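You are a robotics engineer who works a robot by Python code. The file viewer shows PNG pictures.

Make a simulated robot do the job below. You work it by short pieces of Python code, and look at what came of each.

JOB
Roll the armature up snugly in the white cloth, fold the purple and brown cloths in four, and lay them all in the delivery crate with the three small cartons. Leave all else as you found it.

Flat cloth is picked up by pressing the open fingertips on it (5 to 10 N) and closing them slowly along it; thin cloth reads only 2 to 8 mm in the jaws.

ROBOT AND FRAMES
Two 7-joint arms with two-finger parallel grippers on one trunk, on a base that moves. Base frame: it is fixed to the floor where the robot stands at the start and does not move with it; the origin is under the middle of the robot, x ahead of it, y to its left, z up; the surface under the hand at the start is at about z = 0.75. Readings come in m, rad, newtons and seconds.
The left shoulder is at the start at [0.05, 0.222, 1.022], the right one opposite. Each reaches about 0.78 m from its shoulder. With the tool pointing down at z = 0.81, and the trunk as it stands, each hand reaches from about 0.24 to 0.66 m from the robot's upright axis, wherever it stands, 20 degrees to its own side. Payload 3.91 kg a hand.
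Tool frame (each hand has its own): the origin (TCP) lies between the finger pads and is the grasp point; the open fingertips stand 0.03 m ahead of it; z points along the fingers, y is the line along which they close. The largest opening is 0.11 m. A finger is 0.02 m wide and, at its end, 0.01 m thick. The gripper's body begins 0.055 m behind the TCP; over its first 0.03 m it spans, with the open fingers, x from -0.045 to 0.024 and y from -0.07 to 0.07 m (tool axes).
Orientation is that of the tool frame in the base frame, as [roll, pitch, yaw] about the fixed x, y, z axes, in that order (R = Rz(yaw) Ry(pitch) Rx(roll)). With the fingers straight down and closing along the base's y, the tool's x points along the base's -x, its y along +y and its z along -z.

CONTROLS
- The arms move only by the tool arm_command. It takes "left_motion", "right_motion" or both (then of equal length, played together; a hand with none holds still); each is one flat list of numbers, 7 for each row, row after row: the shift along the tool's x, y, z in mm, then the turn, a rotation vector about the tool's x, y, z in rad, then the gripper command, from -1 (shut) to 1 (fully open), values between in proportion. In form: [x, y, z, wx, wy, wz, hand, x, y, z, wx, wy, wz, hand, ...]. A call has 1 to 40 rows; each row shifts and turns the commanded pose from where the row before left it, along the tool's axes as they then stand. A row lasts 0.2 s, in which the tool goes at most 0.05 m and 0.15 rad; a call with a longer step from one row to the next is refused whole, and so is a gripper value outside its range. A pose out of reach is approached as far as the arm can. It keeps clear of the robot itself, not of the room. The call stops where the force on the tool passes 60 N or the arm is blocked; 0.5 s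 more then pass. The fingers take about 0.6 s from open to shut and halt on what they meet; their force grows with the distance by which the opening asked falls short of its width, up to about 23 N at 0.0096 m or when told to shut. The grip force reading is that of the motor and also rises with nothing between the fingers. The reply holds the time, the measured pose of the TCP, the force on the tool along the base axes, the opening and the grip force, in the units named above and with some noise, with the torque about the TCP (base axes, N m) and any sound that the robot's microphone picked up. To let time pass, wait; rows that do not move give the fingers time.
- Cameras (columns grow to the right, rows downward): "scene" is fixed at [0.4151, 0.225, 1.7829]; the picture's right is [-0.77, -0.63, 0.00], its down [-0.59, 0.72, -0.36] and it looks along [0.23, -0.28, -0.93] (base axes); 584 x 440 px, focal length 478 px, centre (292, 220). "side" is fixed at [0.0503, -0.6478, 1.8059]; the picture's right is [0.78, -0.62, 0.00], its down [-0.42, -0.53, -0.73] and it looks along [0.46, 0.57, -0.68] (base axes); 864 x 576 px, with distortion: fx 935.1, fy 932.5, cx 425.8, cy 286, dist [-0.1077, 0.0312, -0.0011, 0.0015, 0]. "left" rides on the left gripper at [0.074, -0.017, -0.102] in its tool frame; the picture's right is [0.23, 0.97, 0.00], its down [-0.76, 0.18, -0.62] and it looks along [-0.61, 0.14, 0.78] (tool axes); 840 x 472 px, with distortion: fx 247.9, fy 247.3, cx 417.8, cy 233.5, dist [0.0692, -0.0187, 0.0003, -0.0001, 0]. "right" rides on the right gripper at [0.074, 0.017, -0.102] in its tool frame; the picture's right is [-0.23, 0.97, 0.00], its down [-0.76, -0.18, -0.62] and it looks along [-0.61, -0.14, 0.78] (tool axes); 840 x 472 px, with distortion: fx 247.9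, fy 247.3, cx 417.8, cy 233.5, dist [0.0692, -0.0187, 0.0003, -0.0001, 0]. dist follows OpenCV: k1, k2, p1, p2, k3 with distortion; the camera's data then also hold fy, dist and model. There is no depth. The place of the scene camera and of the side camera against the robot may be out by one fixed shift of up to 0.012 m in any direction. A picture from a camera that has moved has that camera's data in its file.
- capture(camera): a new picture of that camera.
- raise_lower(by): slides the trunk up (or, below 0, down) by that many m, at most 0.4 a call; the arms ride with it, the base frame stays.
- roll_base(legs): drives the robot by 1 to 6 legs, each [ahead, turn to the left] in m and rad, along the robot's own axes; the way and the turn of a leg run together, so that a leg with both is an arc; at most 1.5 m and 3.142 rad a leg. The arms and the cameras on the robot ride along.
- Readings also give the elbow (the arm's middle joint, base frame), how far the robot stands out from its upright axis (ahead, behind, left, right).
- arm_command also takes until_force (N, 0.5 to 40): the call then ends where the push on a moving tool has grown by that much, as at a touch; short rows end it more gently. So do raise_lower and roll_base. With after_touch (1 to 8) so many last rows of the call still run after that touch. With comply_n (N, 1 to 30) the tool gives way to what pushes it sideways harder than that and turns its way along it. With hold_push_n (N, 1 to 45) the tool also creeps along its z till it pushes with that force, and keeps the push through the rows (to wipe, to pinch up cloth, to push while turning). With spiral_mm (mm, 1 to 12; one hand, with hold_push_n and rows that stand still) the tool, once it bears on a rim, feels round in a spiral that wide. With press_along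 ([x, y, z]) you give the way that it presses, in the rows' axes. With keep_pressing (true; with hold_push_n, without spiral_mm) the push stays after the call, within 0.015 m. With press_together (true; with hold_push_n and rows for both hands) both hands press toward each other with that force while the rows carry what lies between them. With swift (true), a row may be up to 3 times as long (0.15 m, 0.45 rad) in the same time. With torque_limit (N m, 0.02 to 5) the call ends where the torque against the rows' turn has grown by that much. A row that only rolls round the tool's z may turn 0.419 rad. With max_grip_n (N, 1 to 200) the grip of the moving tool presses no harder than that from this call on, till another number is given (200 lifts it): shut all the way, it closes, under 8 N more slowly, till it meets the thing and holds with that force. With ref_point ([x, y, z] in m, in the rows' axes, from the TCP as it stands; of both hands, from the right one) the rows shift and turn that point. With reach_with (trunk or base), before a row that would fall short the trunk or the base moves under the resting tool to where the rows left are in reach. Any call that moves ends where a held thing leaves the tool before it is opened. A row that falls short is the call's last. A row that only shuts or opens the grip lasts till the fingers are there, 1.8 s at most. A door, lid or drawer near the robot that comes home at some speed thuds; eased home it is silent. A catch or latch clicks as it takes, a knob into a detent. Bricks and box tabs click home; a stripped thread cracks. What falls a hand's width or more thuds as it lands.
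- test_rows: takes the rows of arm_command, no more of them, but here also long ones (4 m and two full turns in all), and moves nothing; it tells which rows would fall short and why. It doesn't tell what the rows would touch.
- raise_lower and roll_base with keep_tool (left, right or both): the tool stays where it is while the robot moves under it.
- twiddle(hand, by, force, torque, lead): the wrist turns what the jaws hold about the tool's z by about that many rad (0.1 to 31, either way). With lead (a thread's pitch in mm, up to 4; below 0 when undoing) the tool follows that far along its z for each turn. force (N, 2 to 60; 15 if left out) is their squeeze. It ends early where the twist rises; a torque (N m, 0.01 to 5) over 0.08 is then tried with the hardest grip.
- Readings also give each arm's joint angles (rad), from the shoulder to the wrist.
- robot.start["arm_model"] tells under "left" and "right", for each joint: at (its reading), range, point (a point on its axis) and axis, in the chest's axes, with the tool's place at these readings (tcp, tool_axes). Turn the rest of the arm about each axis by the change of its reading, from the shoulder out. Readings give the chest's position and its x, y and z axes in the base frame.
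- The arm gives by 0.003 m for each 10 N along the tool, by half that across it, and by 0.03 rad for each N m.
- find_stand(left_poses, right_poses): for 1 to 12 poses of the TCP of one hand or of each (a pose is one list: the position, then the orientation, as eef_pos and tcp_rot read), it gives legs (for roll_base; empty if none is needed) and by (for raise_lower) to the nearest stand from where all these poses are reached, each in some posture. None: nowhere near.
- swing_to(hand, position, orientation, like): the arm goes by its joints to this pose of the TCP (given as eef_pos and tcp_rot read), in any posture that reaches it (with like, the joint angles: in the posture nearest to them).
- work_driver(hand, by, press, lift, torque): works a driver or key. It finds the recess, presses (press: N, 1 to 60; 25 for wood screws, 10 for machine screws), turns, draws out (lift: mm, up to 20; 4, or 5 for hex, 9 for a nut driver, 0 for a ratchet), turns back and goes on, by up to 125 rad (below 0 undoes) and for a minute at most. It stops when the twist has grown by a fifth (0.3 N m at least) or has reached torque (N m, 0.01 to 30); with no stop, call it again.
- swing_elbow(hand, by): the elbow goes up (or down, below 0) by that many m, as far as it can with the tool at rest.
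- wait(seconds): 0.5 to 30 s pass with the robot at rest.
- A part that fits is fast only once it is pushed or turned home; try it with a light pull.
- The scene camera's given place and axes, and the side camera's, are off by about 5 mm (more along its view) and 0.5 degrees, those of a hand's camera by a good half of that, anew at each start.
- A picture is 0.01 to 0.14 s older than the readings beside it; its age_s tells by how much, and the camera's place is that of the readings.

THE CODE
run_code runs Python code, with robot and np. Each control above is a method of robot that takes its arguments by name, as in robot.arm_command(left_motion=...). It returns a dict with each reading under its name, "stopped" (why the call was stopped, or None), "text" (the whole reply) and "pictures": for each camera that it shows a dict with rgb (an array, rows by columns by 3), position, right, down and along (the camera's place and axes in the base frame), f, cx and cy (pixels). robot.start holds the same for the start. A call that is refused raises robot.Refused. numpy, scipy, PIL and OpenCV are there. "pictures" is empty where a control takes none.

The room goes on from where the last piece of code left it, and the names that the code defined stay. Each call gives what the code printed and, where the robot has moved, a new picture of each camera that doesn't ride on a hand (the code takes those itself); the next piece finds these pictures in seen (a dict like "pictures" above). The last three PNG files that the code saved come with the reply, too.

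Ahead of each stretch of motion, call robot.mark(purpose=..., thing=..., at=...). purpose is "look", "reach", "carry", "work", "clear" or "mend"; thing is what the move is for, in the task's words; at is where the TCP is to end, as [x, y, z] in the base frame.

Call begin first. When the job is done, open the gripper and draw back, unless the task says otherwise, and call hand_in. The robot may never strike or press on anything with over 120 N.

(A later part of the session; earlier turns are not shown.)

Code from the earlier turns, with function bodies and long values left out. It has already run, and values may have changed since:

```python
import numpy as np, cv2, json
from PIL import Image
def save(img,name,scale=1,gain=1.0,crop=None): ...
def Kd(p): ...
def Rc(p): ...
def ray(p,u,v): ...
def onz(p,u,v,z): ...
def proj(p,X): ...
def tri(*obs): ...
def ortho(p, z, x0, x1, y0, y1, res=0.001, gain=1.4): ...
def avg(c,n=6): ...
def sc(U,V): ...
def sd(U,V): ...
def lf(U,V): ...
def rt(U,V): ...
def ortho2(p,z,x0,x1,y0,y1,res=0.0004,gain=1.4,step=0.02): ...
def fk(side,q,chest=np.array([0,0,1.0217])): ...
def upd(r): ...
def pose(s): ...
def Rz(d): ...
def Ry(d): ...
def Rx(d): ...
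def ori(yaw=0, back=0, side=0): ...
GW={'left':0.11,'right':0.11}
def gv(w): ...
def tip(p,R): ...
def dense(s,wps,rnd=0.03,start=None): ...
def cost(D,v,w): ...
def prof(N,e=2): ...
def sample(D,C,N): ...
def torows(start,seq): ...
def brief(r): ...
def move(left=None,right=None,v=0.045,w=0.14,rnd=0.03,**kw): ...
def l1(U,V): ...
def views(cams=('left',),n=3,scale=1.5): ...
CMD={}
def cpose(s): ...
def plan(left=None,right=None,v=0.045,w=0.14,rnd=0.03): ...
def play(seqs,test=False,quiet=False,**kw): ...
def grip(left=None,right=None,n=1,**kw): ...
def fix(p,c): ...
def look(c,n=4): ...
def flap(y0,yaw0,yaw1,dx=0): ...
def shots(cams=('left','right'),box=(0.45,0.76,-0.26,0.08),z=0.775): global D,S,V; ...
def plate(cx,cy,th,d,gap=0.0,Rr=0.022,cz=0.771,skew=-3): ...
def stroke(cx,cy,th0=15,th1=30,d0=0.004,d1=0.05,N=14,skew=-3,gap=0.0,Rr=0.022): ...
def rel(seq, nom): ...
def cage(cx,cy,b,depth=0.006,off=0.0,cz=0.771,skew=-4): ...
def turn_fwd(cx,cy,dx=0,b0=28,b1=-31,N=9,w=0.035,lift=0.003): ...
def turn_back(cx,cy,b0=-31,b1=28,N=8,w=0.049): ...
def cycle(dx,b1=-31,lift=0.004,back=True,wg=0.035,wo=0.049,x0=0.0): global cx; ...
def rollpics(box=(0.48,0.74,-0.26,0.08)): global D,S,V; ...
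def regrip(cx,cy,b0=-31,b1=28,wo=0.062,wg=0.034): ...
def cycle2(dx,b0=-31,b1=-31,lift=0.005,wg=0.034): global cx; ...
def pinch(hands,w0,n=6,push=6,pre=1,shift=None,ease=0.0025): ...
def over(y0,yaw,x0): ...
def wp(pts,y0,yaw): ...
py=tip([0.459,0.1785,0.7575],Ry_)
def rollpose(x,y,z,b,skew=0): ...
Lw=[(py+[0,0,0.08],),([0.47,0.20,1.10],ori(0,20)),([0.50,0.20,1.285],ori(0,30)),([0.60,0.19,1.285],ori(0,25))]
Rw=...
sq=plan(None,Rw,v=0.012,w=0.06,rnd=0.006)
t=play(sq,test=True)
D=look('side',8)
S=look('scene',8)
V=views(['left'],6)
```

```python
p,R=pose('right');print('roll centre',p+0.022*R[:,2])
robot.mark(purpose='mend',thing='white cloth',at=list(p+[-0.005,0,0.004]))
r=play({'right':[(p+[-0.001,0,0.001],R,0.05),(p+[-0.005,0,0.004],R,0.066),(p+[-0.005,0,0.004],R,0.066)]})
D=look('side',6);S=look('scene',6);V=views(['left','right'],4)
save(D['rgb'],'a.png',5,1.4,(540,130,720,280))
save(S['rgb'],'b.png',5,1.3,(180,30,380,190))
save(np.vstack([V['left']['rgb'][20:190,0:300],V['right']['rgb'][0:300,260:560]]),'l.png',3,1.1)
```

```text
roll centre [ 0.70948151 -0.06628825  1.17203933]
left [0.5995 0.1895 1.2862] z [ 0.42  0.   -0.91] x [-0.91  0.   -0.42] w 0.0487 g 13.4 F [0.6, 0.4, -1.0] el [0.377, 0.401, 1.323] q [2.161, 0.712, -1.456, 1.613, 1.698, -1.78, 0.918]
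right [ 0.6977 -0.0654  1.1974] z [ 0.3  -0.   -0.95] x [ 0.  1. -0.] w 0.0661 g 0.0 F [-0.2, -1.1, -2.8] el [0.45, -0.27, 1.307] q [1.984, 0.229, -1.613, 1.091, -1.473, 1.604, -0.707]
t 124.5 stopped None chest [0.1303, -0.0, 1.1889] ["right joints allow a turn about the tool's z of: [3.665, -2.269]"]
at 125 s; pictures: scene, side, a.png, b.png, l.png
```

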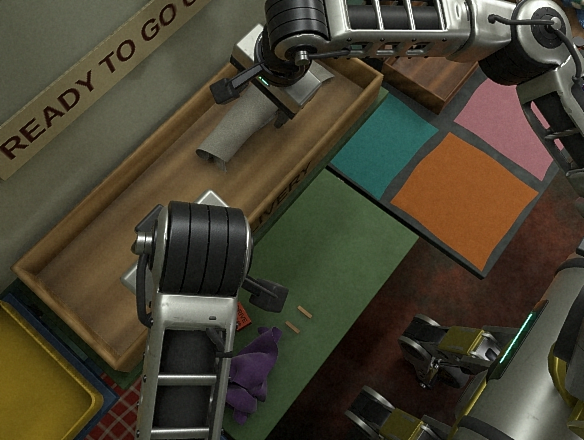

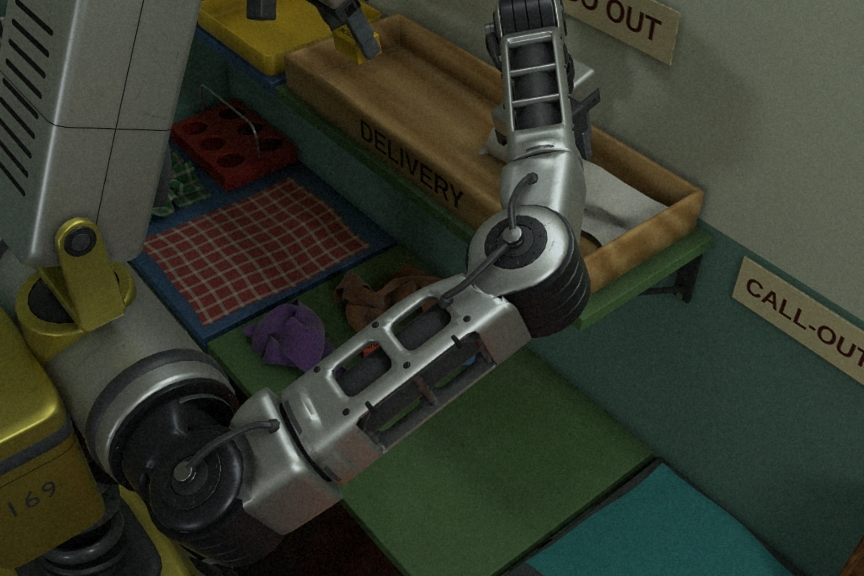

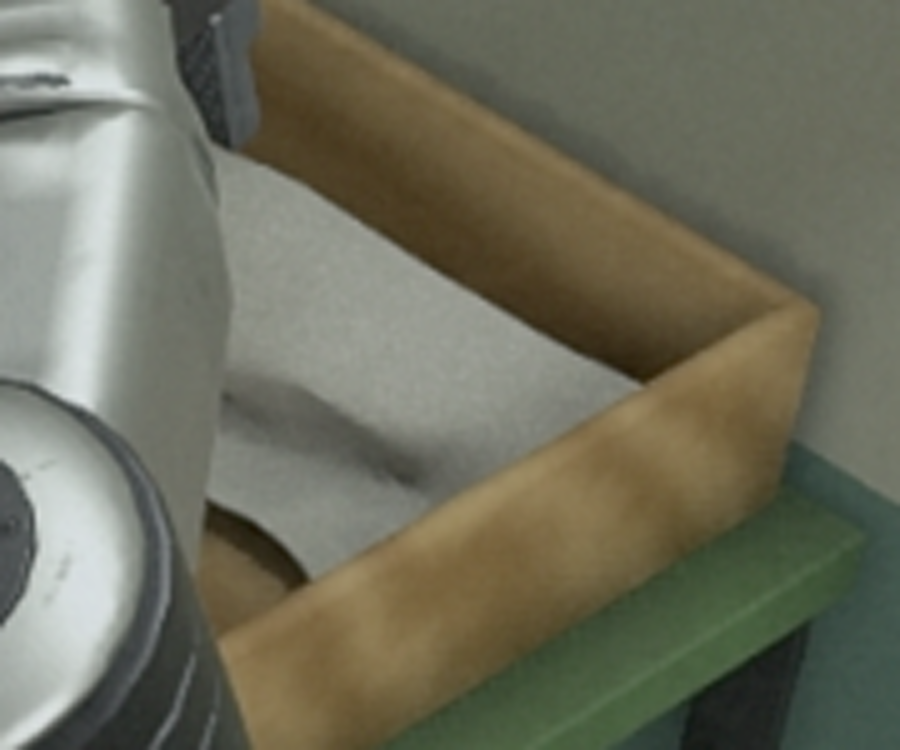

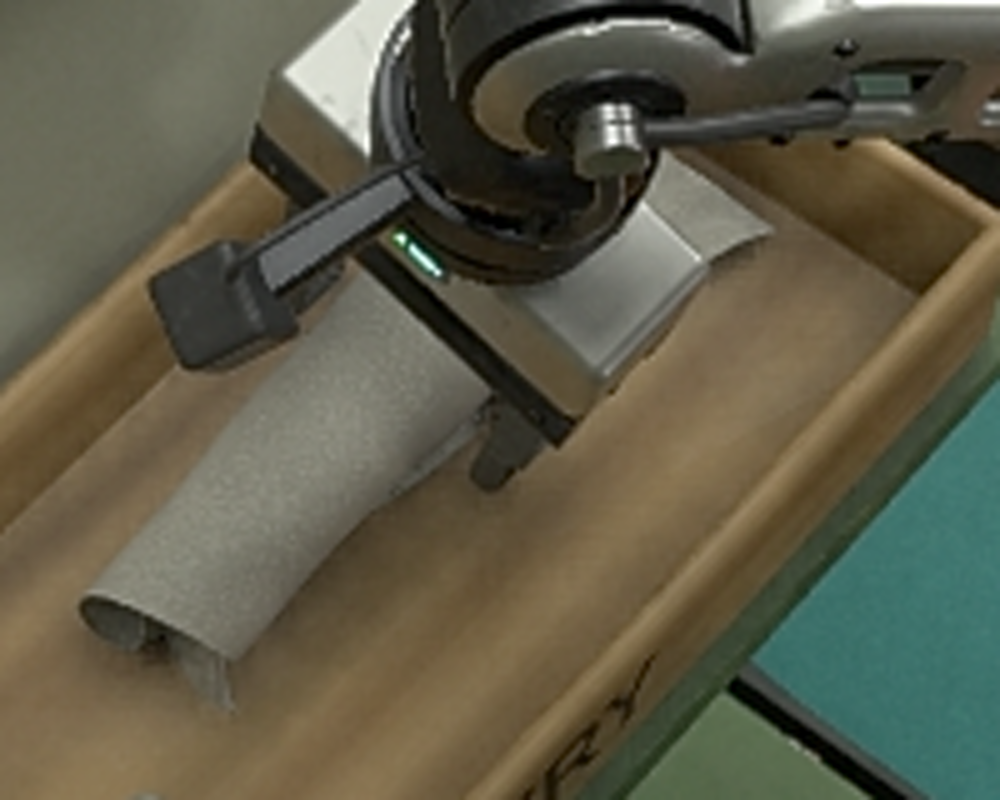

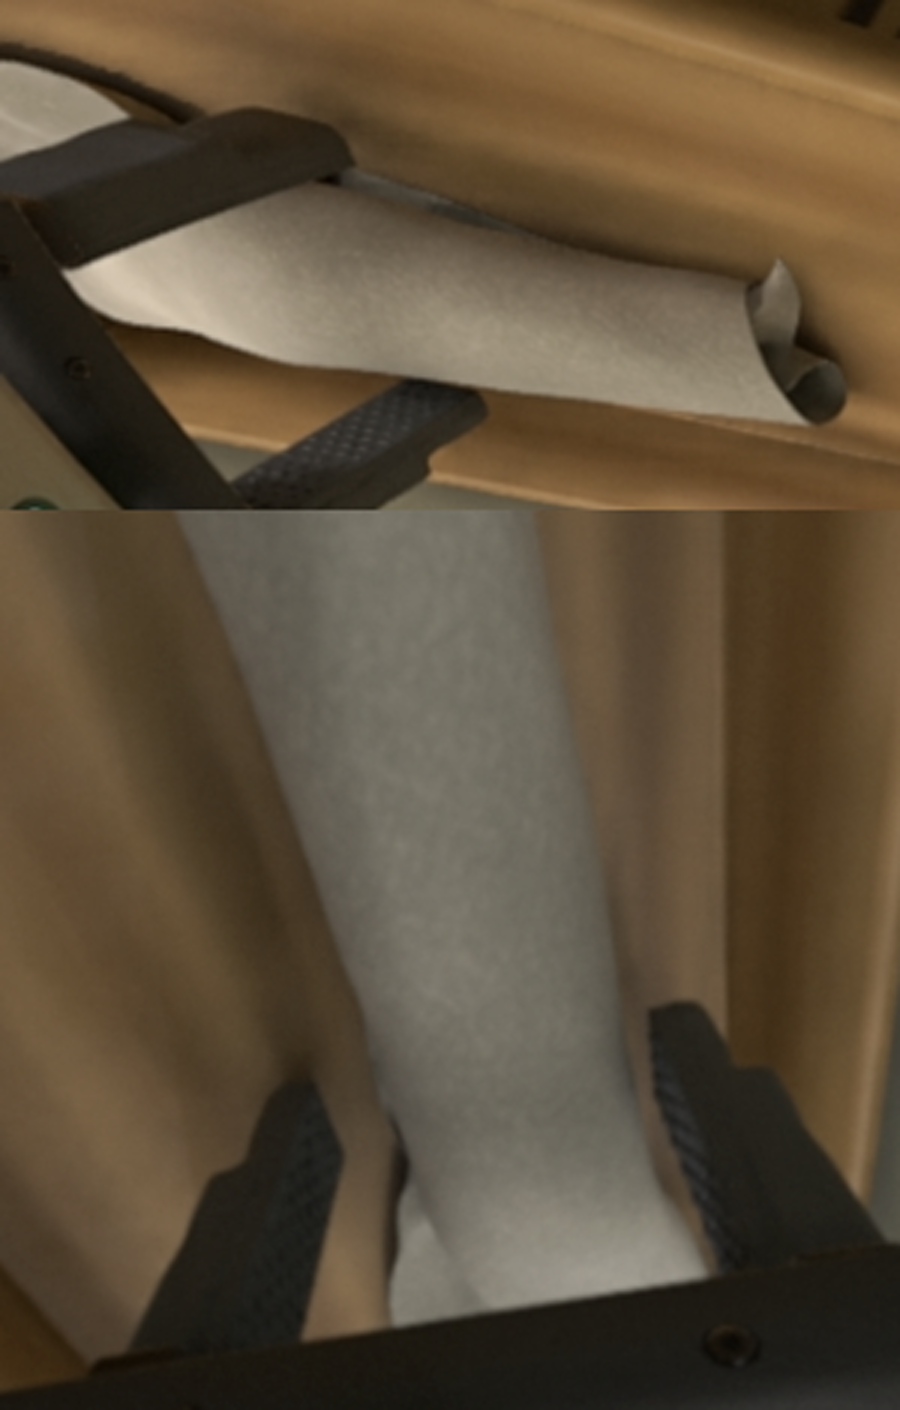

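```python
CMD.clear()
robot.mark(purpose='mend',thing='armature in the white cloth',at=list(rollpose(0.742,-0.064,1.235,28)[0]))
pg,Rg=cage(0.711,-0.066,12,depth=0.005,skew=0,cz=1.1725)
r=play({'right':[(pg+[0,0,0.003],Rg,0.052),(pg+[0,0,0.001],Rg,0.044),(pg,Rg,0.03),(pg,Rg,0.03),(pg,Rg,0.03)]})
def rollpose(x,y,z,b,skew=0): return cage(x,y,b,depth=0.005,skew=skew,cz=z)
r=move(right=[rollpose(0.718,-0.065,1.215,20),rollpose(0.742,-0.064,1.24,30)],v=0.016,w=0.08,rnd=0.012)
D=look('side',6);S=look('scene',6);V=views(['left','right'],4)
save(D['rgb'],'a.png',5,1.4,(540,70,740,260))
save(S['rgb'],'b.png',5,1.3,(170,10,380,190))
save(np.vstack([V['left']['rgb'][60:280,0:300],V['right']['rgb'][0:300,260:560]]),'l.png',3,1.1)
```

```text
left [0.5998 0.1895 1.2861] z [ 0.42  0.   -0.91] x [-0.91  0.   -0.42] w 0.0487 g 13.8 F [-0.3, 1.7, -0.1] el [0.377, 0.401, 1.323] q [2.161, 0.712, -1.456, 1.613, 1.698, -1.78, 0.918]
right [ 0.7062 -0.0664  1.196 ] z [ 0.2   0.01 -0.98] x [-0.    1.    0.01] w 0.0394 g 21.0 F [0.3, -1.8, 0.0] el [0.455, -0.246, 1.302] q [1.963, 0.148, -1.604, 0.887, -1.419, 1.679, -0.827]
t 125.7 stopped None chest [0.1306, -0.0, 1.1889] ["right joints allow a turn about the tool's z of: [3.84, -2.094]"]
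left [0.6002 0.1894 1.286 ] z [ 0.42  0.   -0.91] x [-0.91  0.   -0.42] w 0.0487 g 13.5 F [0.2, 1.3, 0.4] el [0.377, 0.401, 1.323] q [2.161, 0.71, -1.456, 1.613, 1.698, -1.78, 0.918]
right [ 0.7305 -0.0654  1.2608] z [ 0.5   0.   -0.87] x [-0.  1. -0.] w 0.0394 g 21.4 F [1.3, -0.2, -8.3] el [0.441, -0.256, 1.33] q [2.07, 0.18, -1.609, 0.97, -1.564, 1.524, -0.782]
t 127.5 stopped None chest [0.1309, -0.0001, 1.1889] ["right joints allow a turn about the tool's z of: [3.665, -2.094]"]
at 128 s; pictures: scene, side, a.png, b.png, l.png
```

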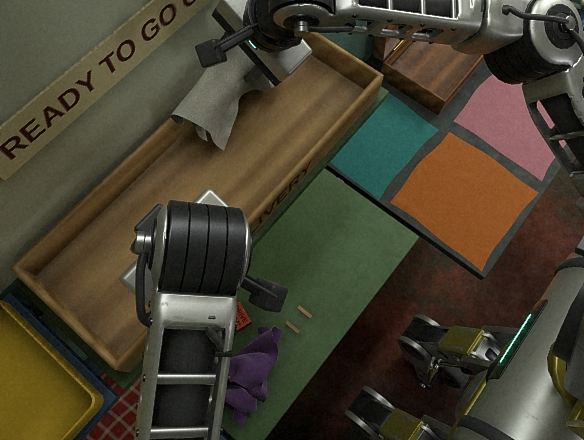

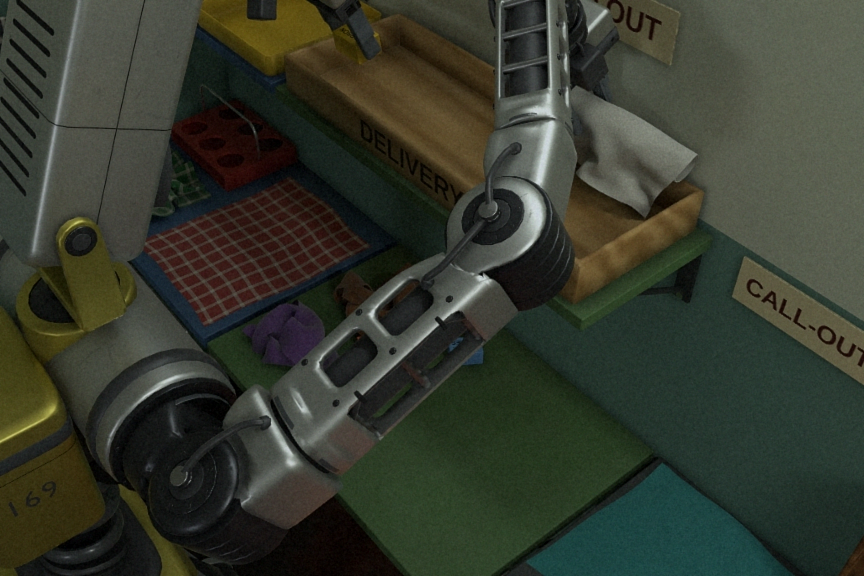

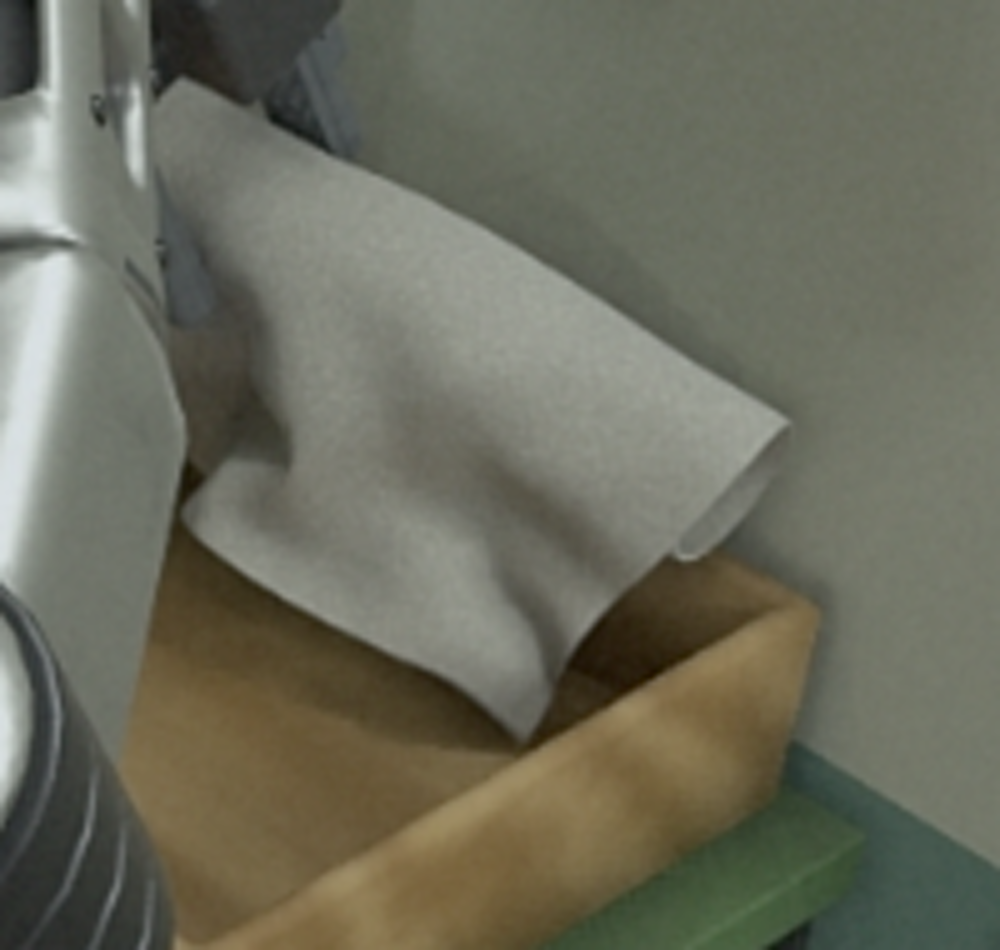

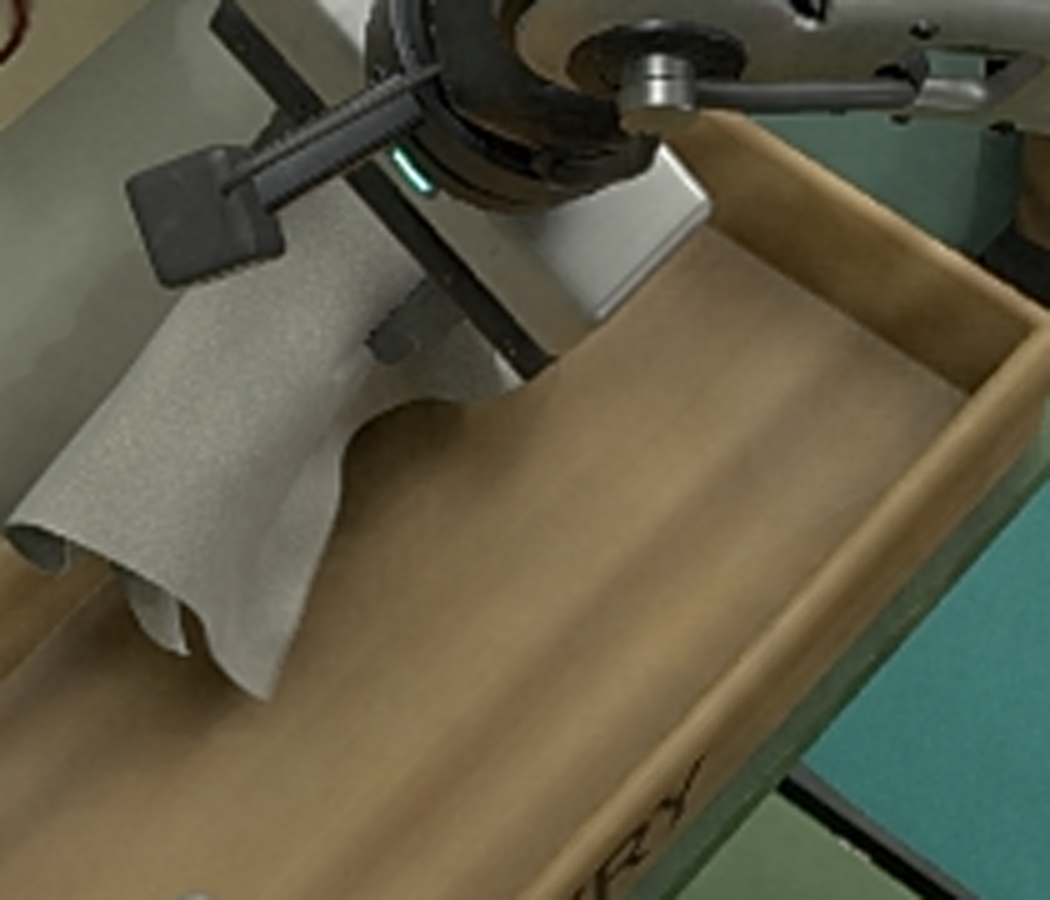

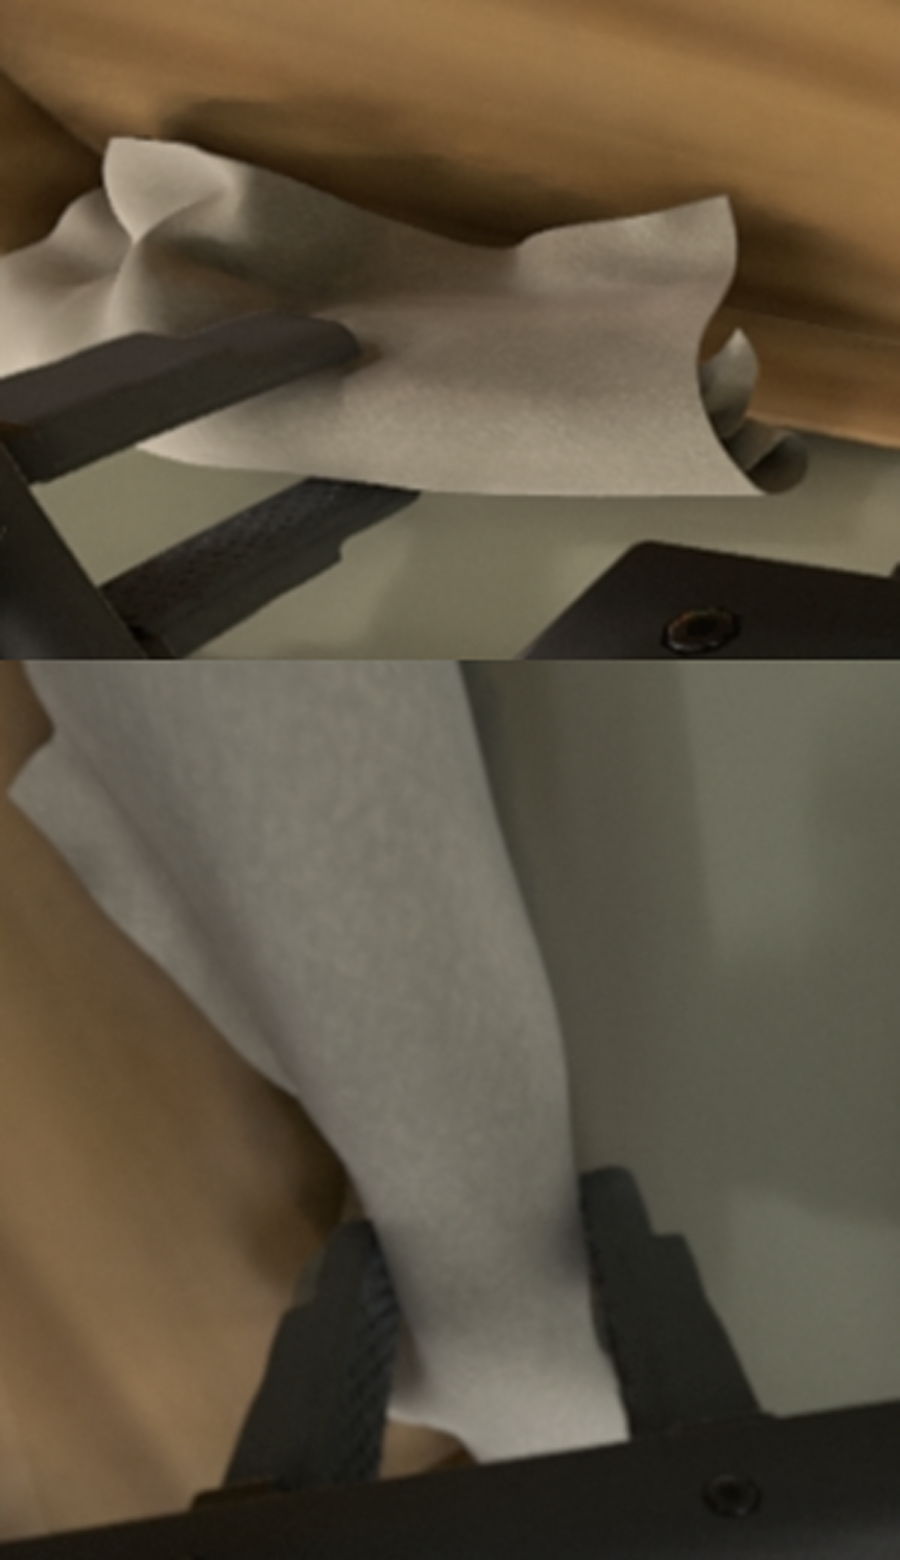

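```python
Rw=[rollpose(0.745,-0.065,1.221,30),rollpose(0.715,-0.065,1.202,22),rollpose(0.690,-0.066,1.186,12),rollpose(0.682,-0.066,1.178,7)]
sq=plan(None,Rw,v=0.014,w=0.07,rnd=0.006)
t=play(sq,test=True);assert 'every row' in t['text']
robot.mark(purpose='mend',thing='armature in the white cloth',at=list(rollpose(0.681,-0.066,1.172,6)[0]))
r=play(sq,quiet=True)
r=move(right=[rollpose(0.681,-0.066,1.166,6)],v=0.003,until_force=5)
D=look('side',6);S=look('scene',6);V=views(['left','right'],4)
save(D['rgb'],'a.png',5,1.4,(520,110,720,290))
save(S['rgb'],'b.png',5,1.3,(180,30,390,200))
save(np.vstack([V['left']['rgb'][0:220,0:300],V['right']['rgb'][0:300,260:560]]),'l.png',3,1.1)
```

```text
10 rows: every row is in reach
left [0.5998 0.1896 1.2861] z [ 0.42  0.   -0.91] x [-0.91  0.   -0.42] w 0.0487 g 13.5 F [0.3, -1.6, 0.1] el [0.377, 0.402, 1.323] q [2.161, 0.712, -1.456, 1.613, 1.698, -1.78, 0.918]
right [ 0.6795 -0.067   1.1972] z [ 0.11  0.01 -0.99] x [-0.  1.  0.] w 0.0394 g 21.8 F [1.1, -0.4, -4.1] el [0.454, -0.254, 1.303] q [1.967, 0.173, -1.581, 0.942, -1.358, 1.765, -0.782]
t 132.3 stopped stopped in row 5 (right hand): the force on the tool changed by as much as was asked; the commanded pose now lies on the row's line, as far along as the tool got chest [0.1306, -0.0001, 1.1888] ["right joints allow a turn about the tool's z of: [3.84, -2.094]", "stopped in row 5 (right hand): the force on the tool changed by as much as was asked; the commanded pose now lies on the row's line, as far along as the tool got"]
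at 132 s; pictures: scene, side, a.png, b.png, l.png
```

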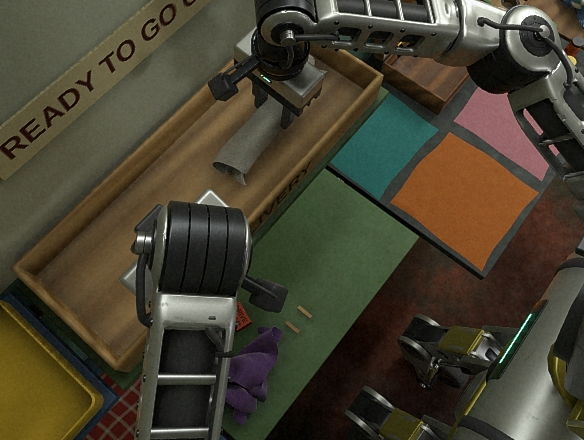

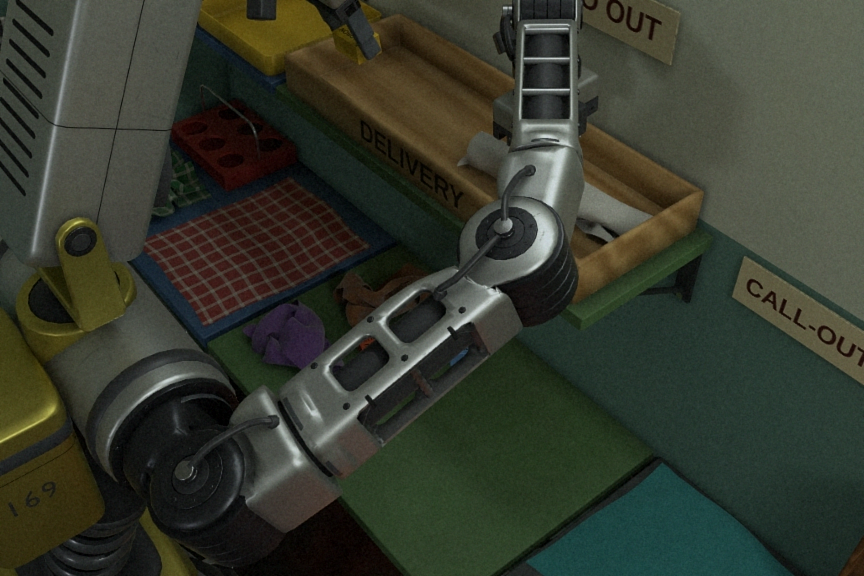

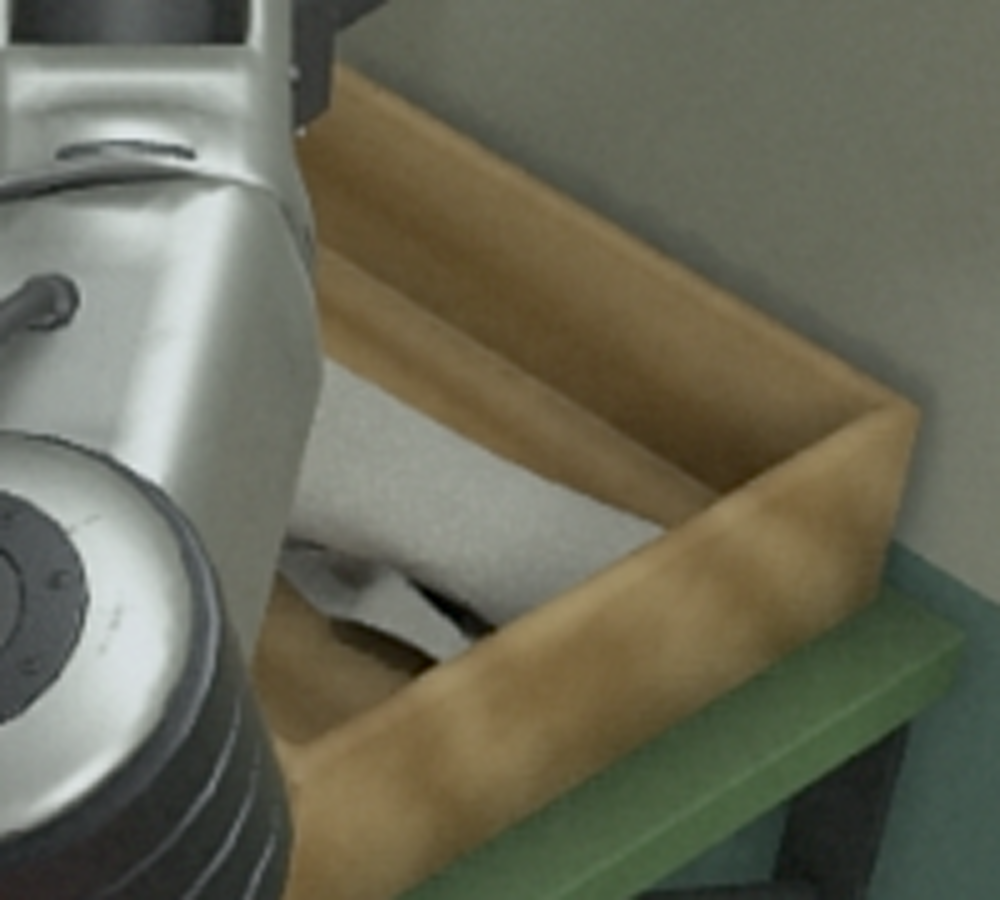

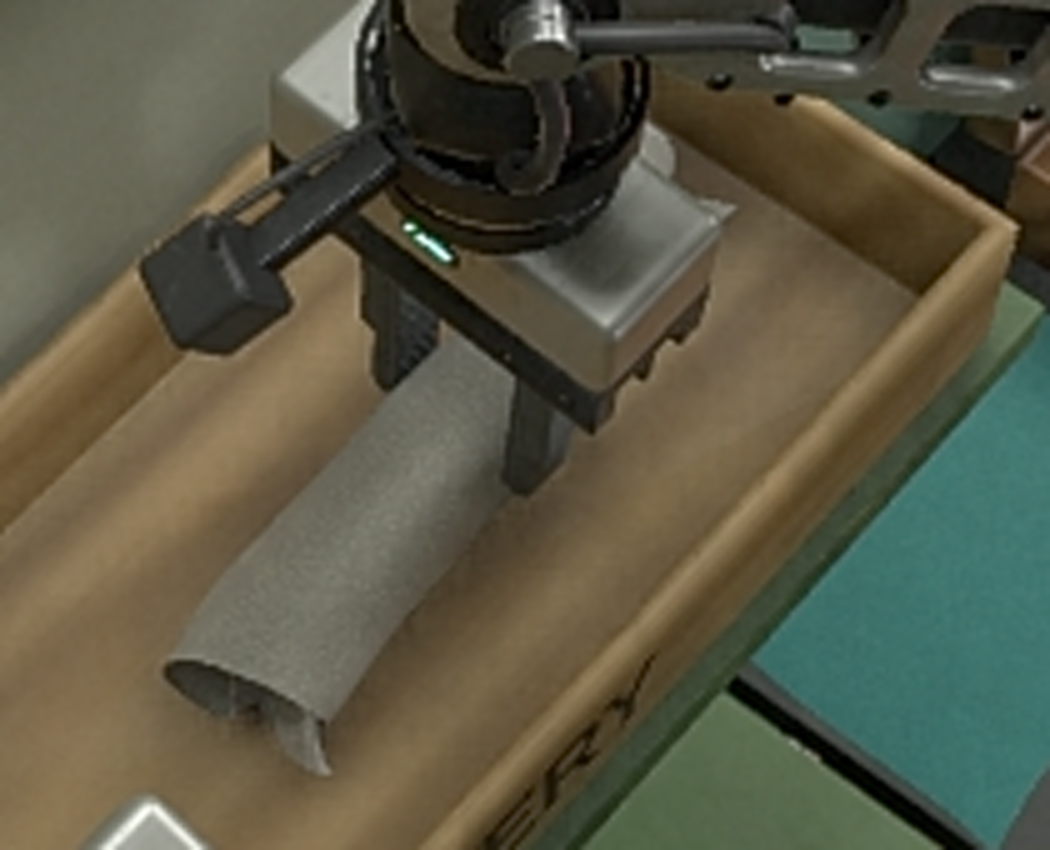

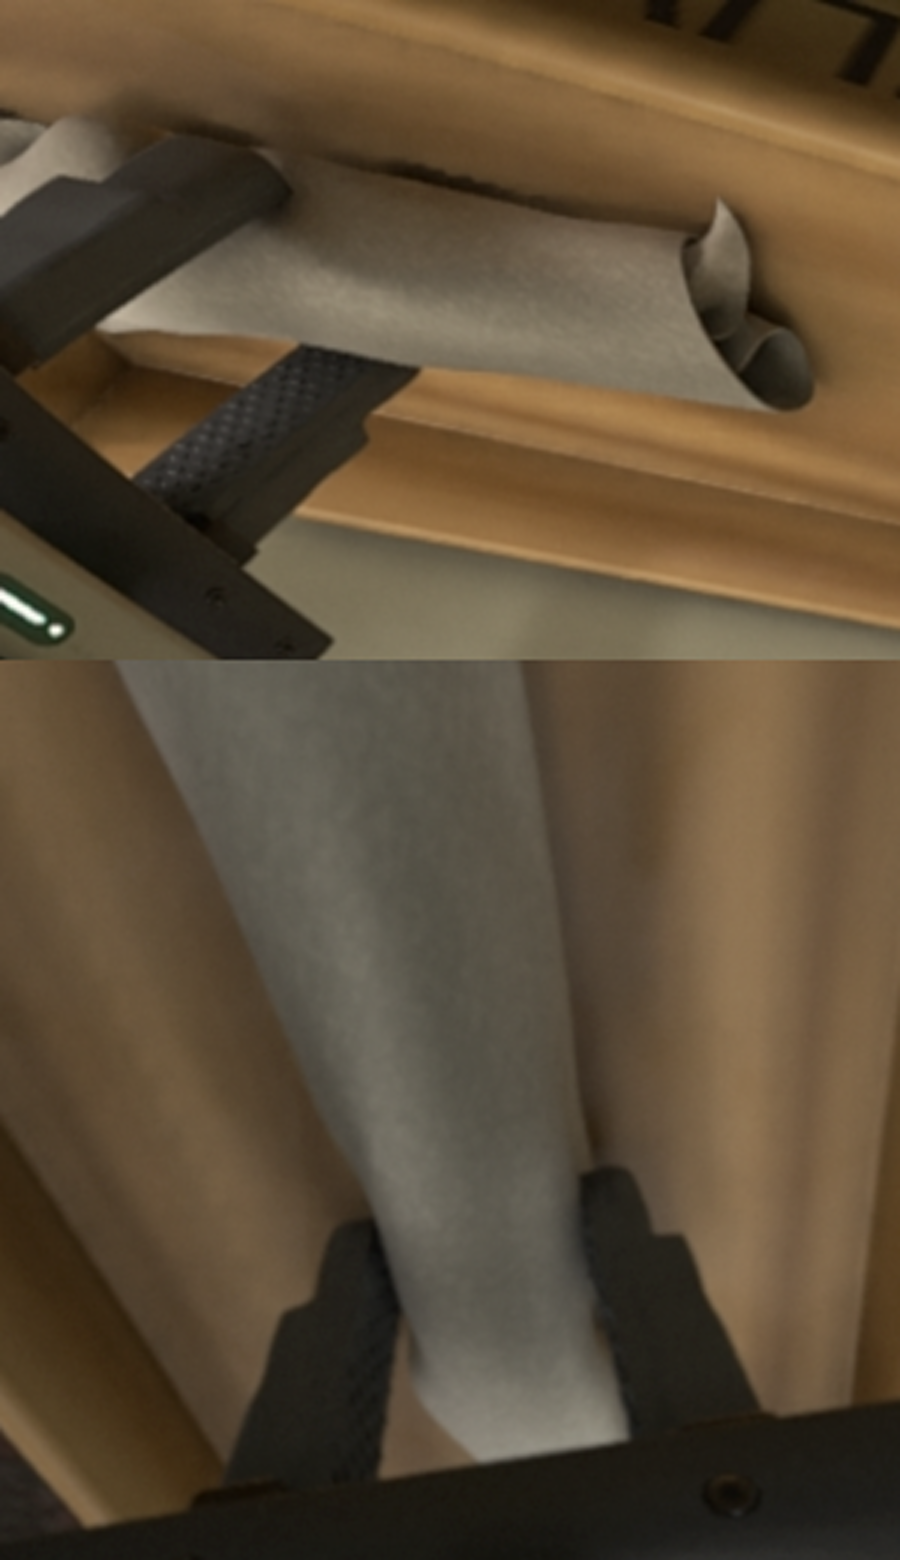

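```python
p,R=pose('right');print('roll centre',p+0.025*R[:,2])
robot.mark(purpose='clear',thing='armature in the white cloth',at=[0.60,-0.2,1.29])
r=play({'right':[(p,R,0.05),(p,R,0.064),(p,R,0.064)]},quiet=True)
r=move(right=[(p+[-0.004,0,0.05],),([0.655,-0.10,1.275],ori(-80,14),0.064)],v=0.025,rnd=0.015)
D=look('side',6);S=look('scene',6);V=views(['left','right'],4)
save(D['rgb'],'a.png',5,1.4,(440,90,720,290))
save(S['rgb'],'b.png',5,1.3,(180,30,390,200))
save(np.vstack([V['left']['rgb'][0:220,0:300],V['right']['rgb'][0:300,260:560]]),'l.png',3,1.1)
```

```text
roll centre [ 0.6822092  -0.06686977  1.17234757]
left [0.5997 0.1895 1.2862] z [ 0.42  0.   -0.91] x [-0.91  0.   -0.42] w 0.0487 g 13.8 F [-0.1, 0.5, -1.0] el [0.377, 0.401, 1.3229] q [2.161, 0.712, -1.456, 1.613, 1.698, -1.78, 0.918]
right [ 0.6545 -0.0995  1.275 ] z [ 0.24 -0.   -0.97] x [-0.17  0.98 -0.05] w 0.0638 g 0.1 F [-0.5, -2.8, -0.1] el [0.429, -0.29, 1.339] q [2.112, 0.295, -1.527, 1.091, -1.377, 1.819, -0.923]
t 134.7 stopped None chest [0.1305, -0.0, 1.1889] ["right joints allow a turn about the tool's z of: [4.014, -2.094]"]
at 135 s; pictures: scene, side, a.png, b.png, l.png
```

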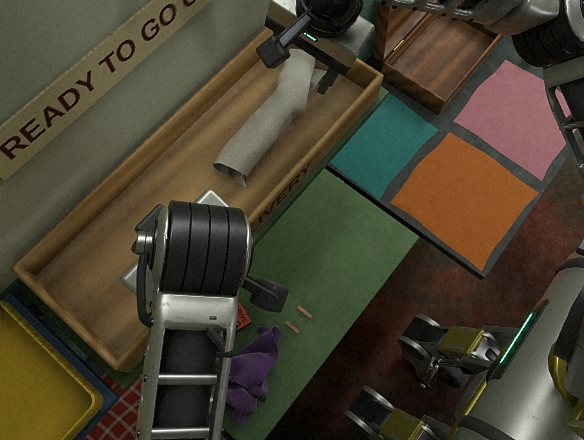

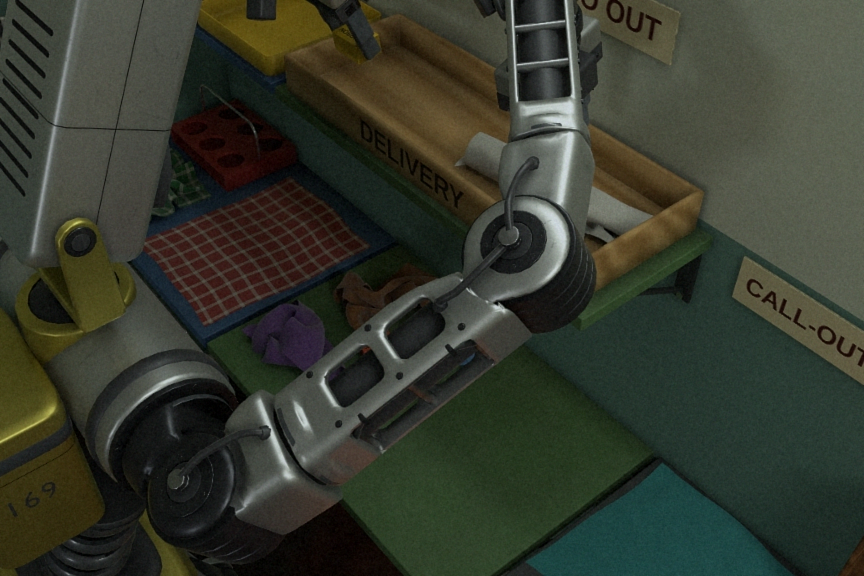

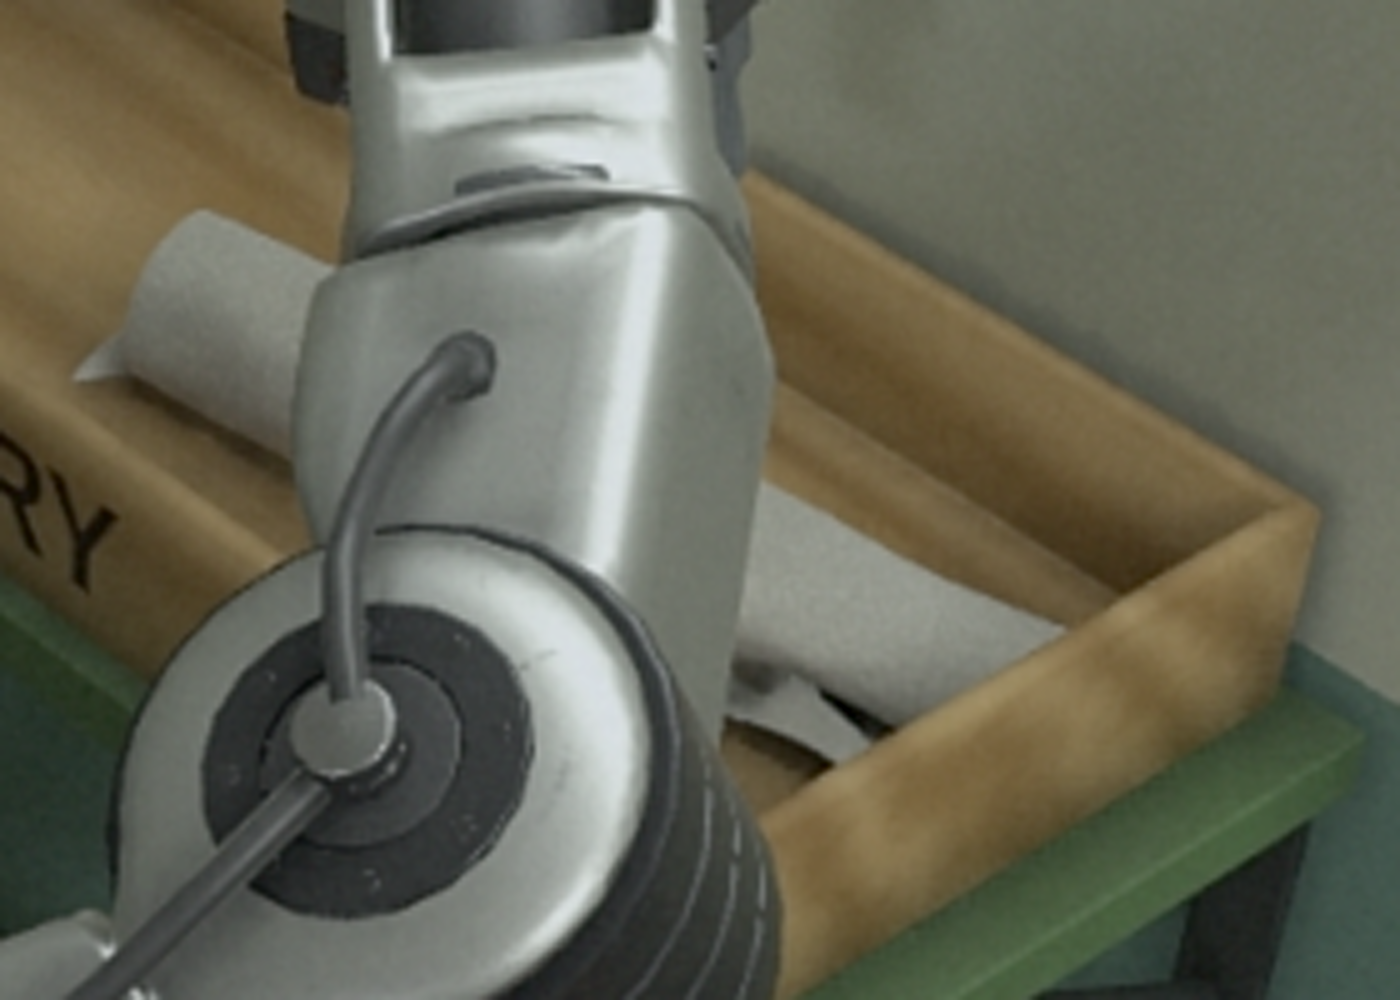

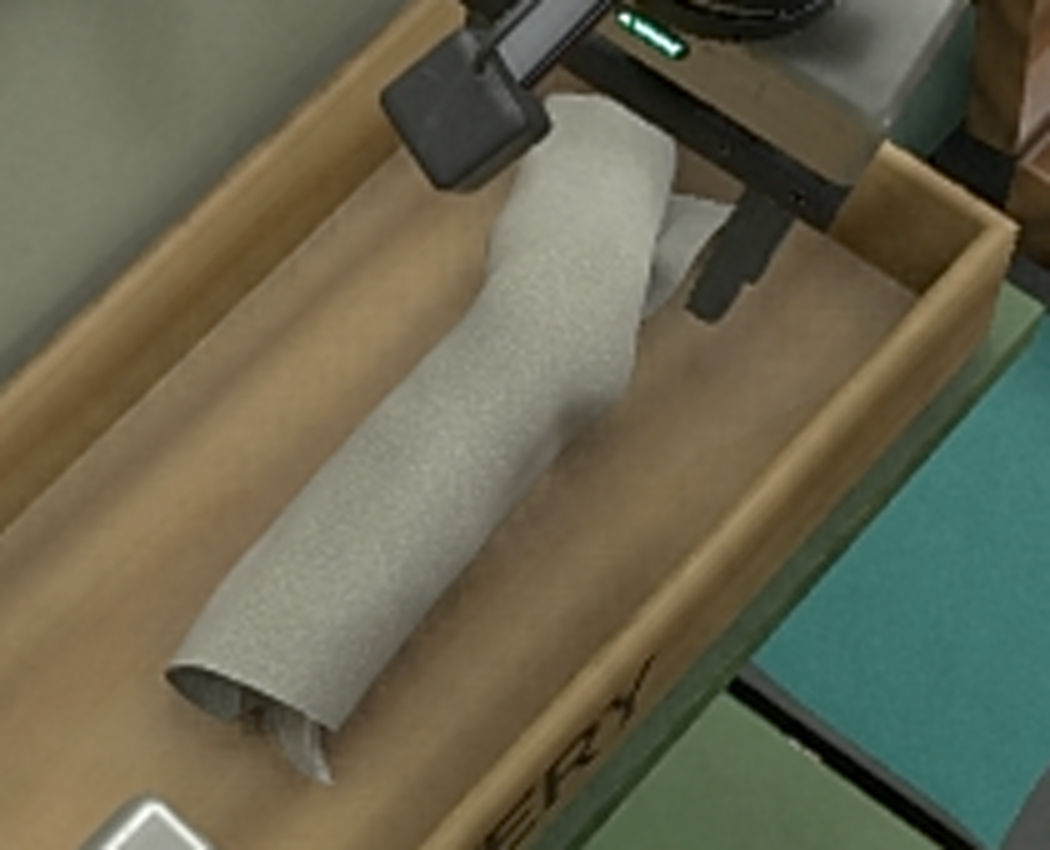

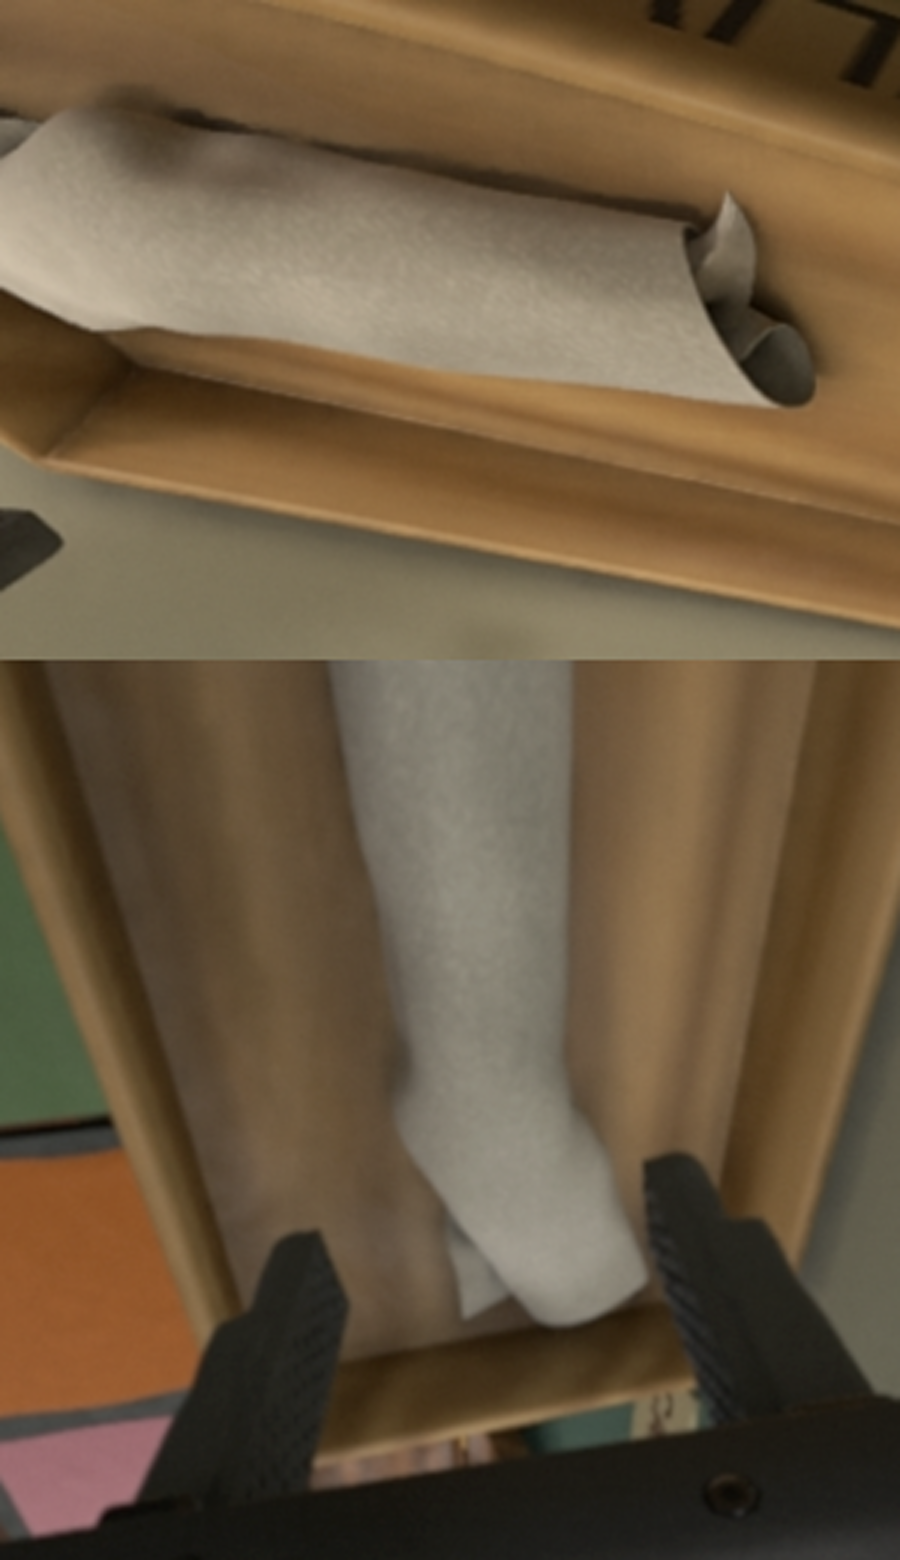

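```python
Image.fromarray(np.vstack([ortho2(p,1.173,0.6,0.79,-0.23,0.08,0.0003) for p in (V['right'],S)])).save('a.png')
# silhouette tangents at y=-0.04: cameras left (low, from behind) and scene give the height
Image.fromarray(np.vstack([ortho2(p,1.173,0.6,0.79,-0.23,0.08,0.0003) for p in (V['left'],D)])).save('b.png')
print(V['left']['position'],V['right']['position'])
```

```text
[0.4894 0.1728 1.3484] [ 0.6336 -0.0226  1.3746]
at 135 s; pictures: a.png, b.png
```

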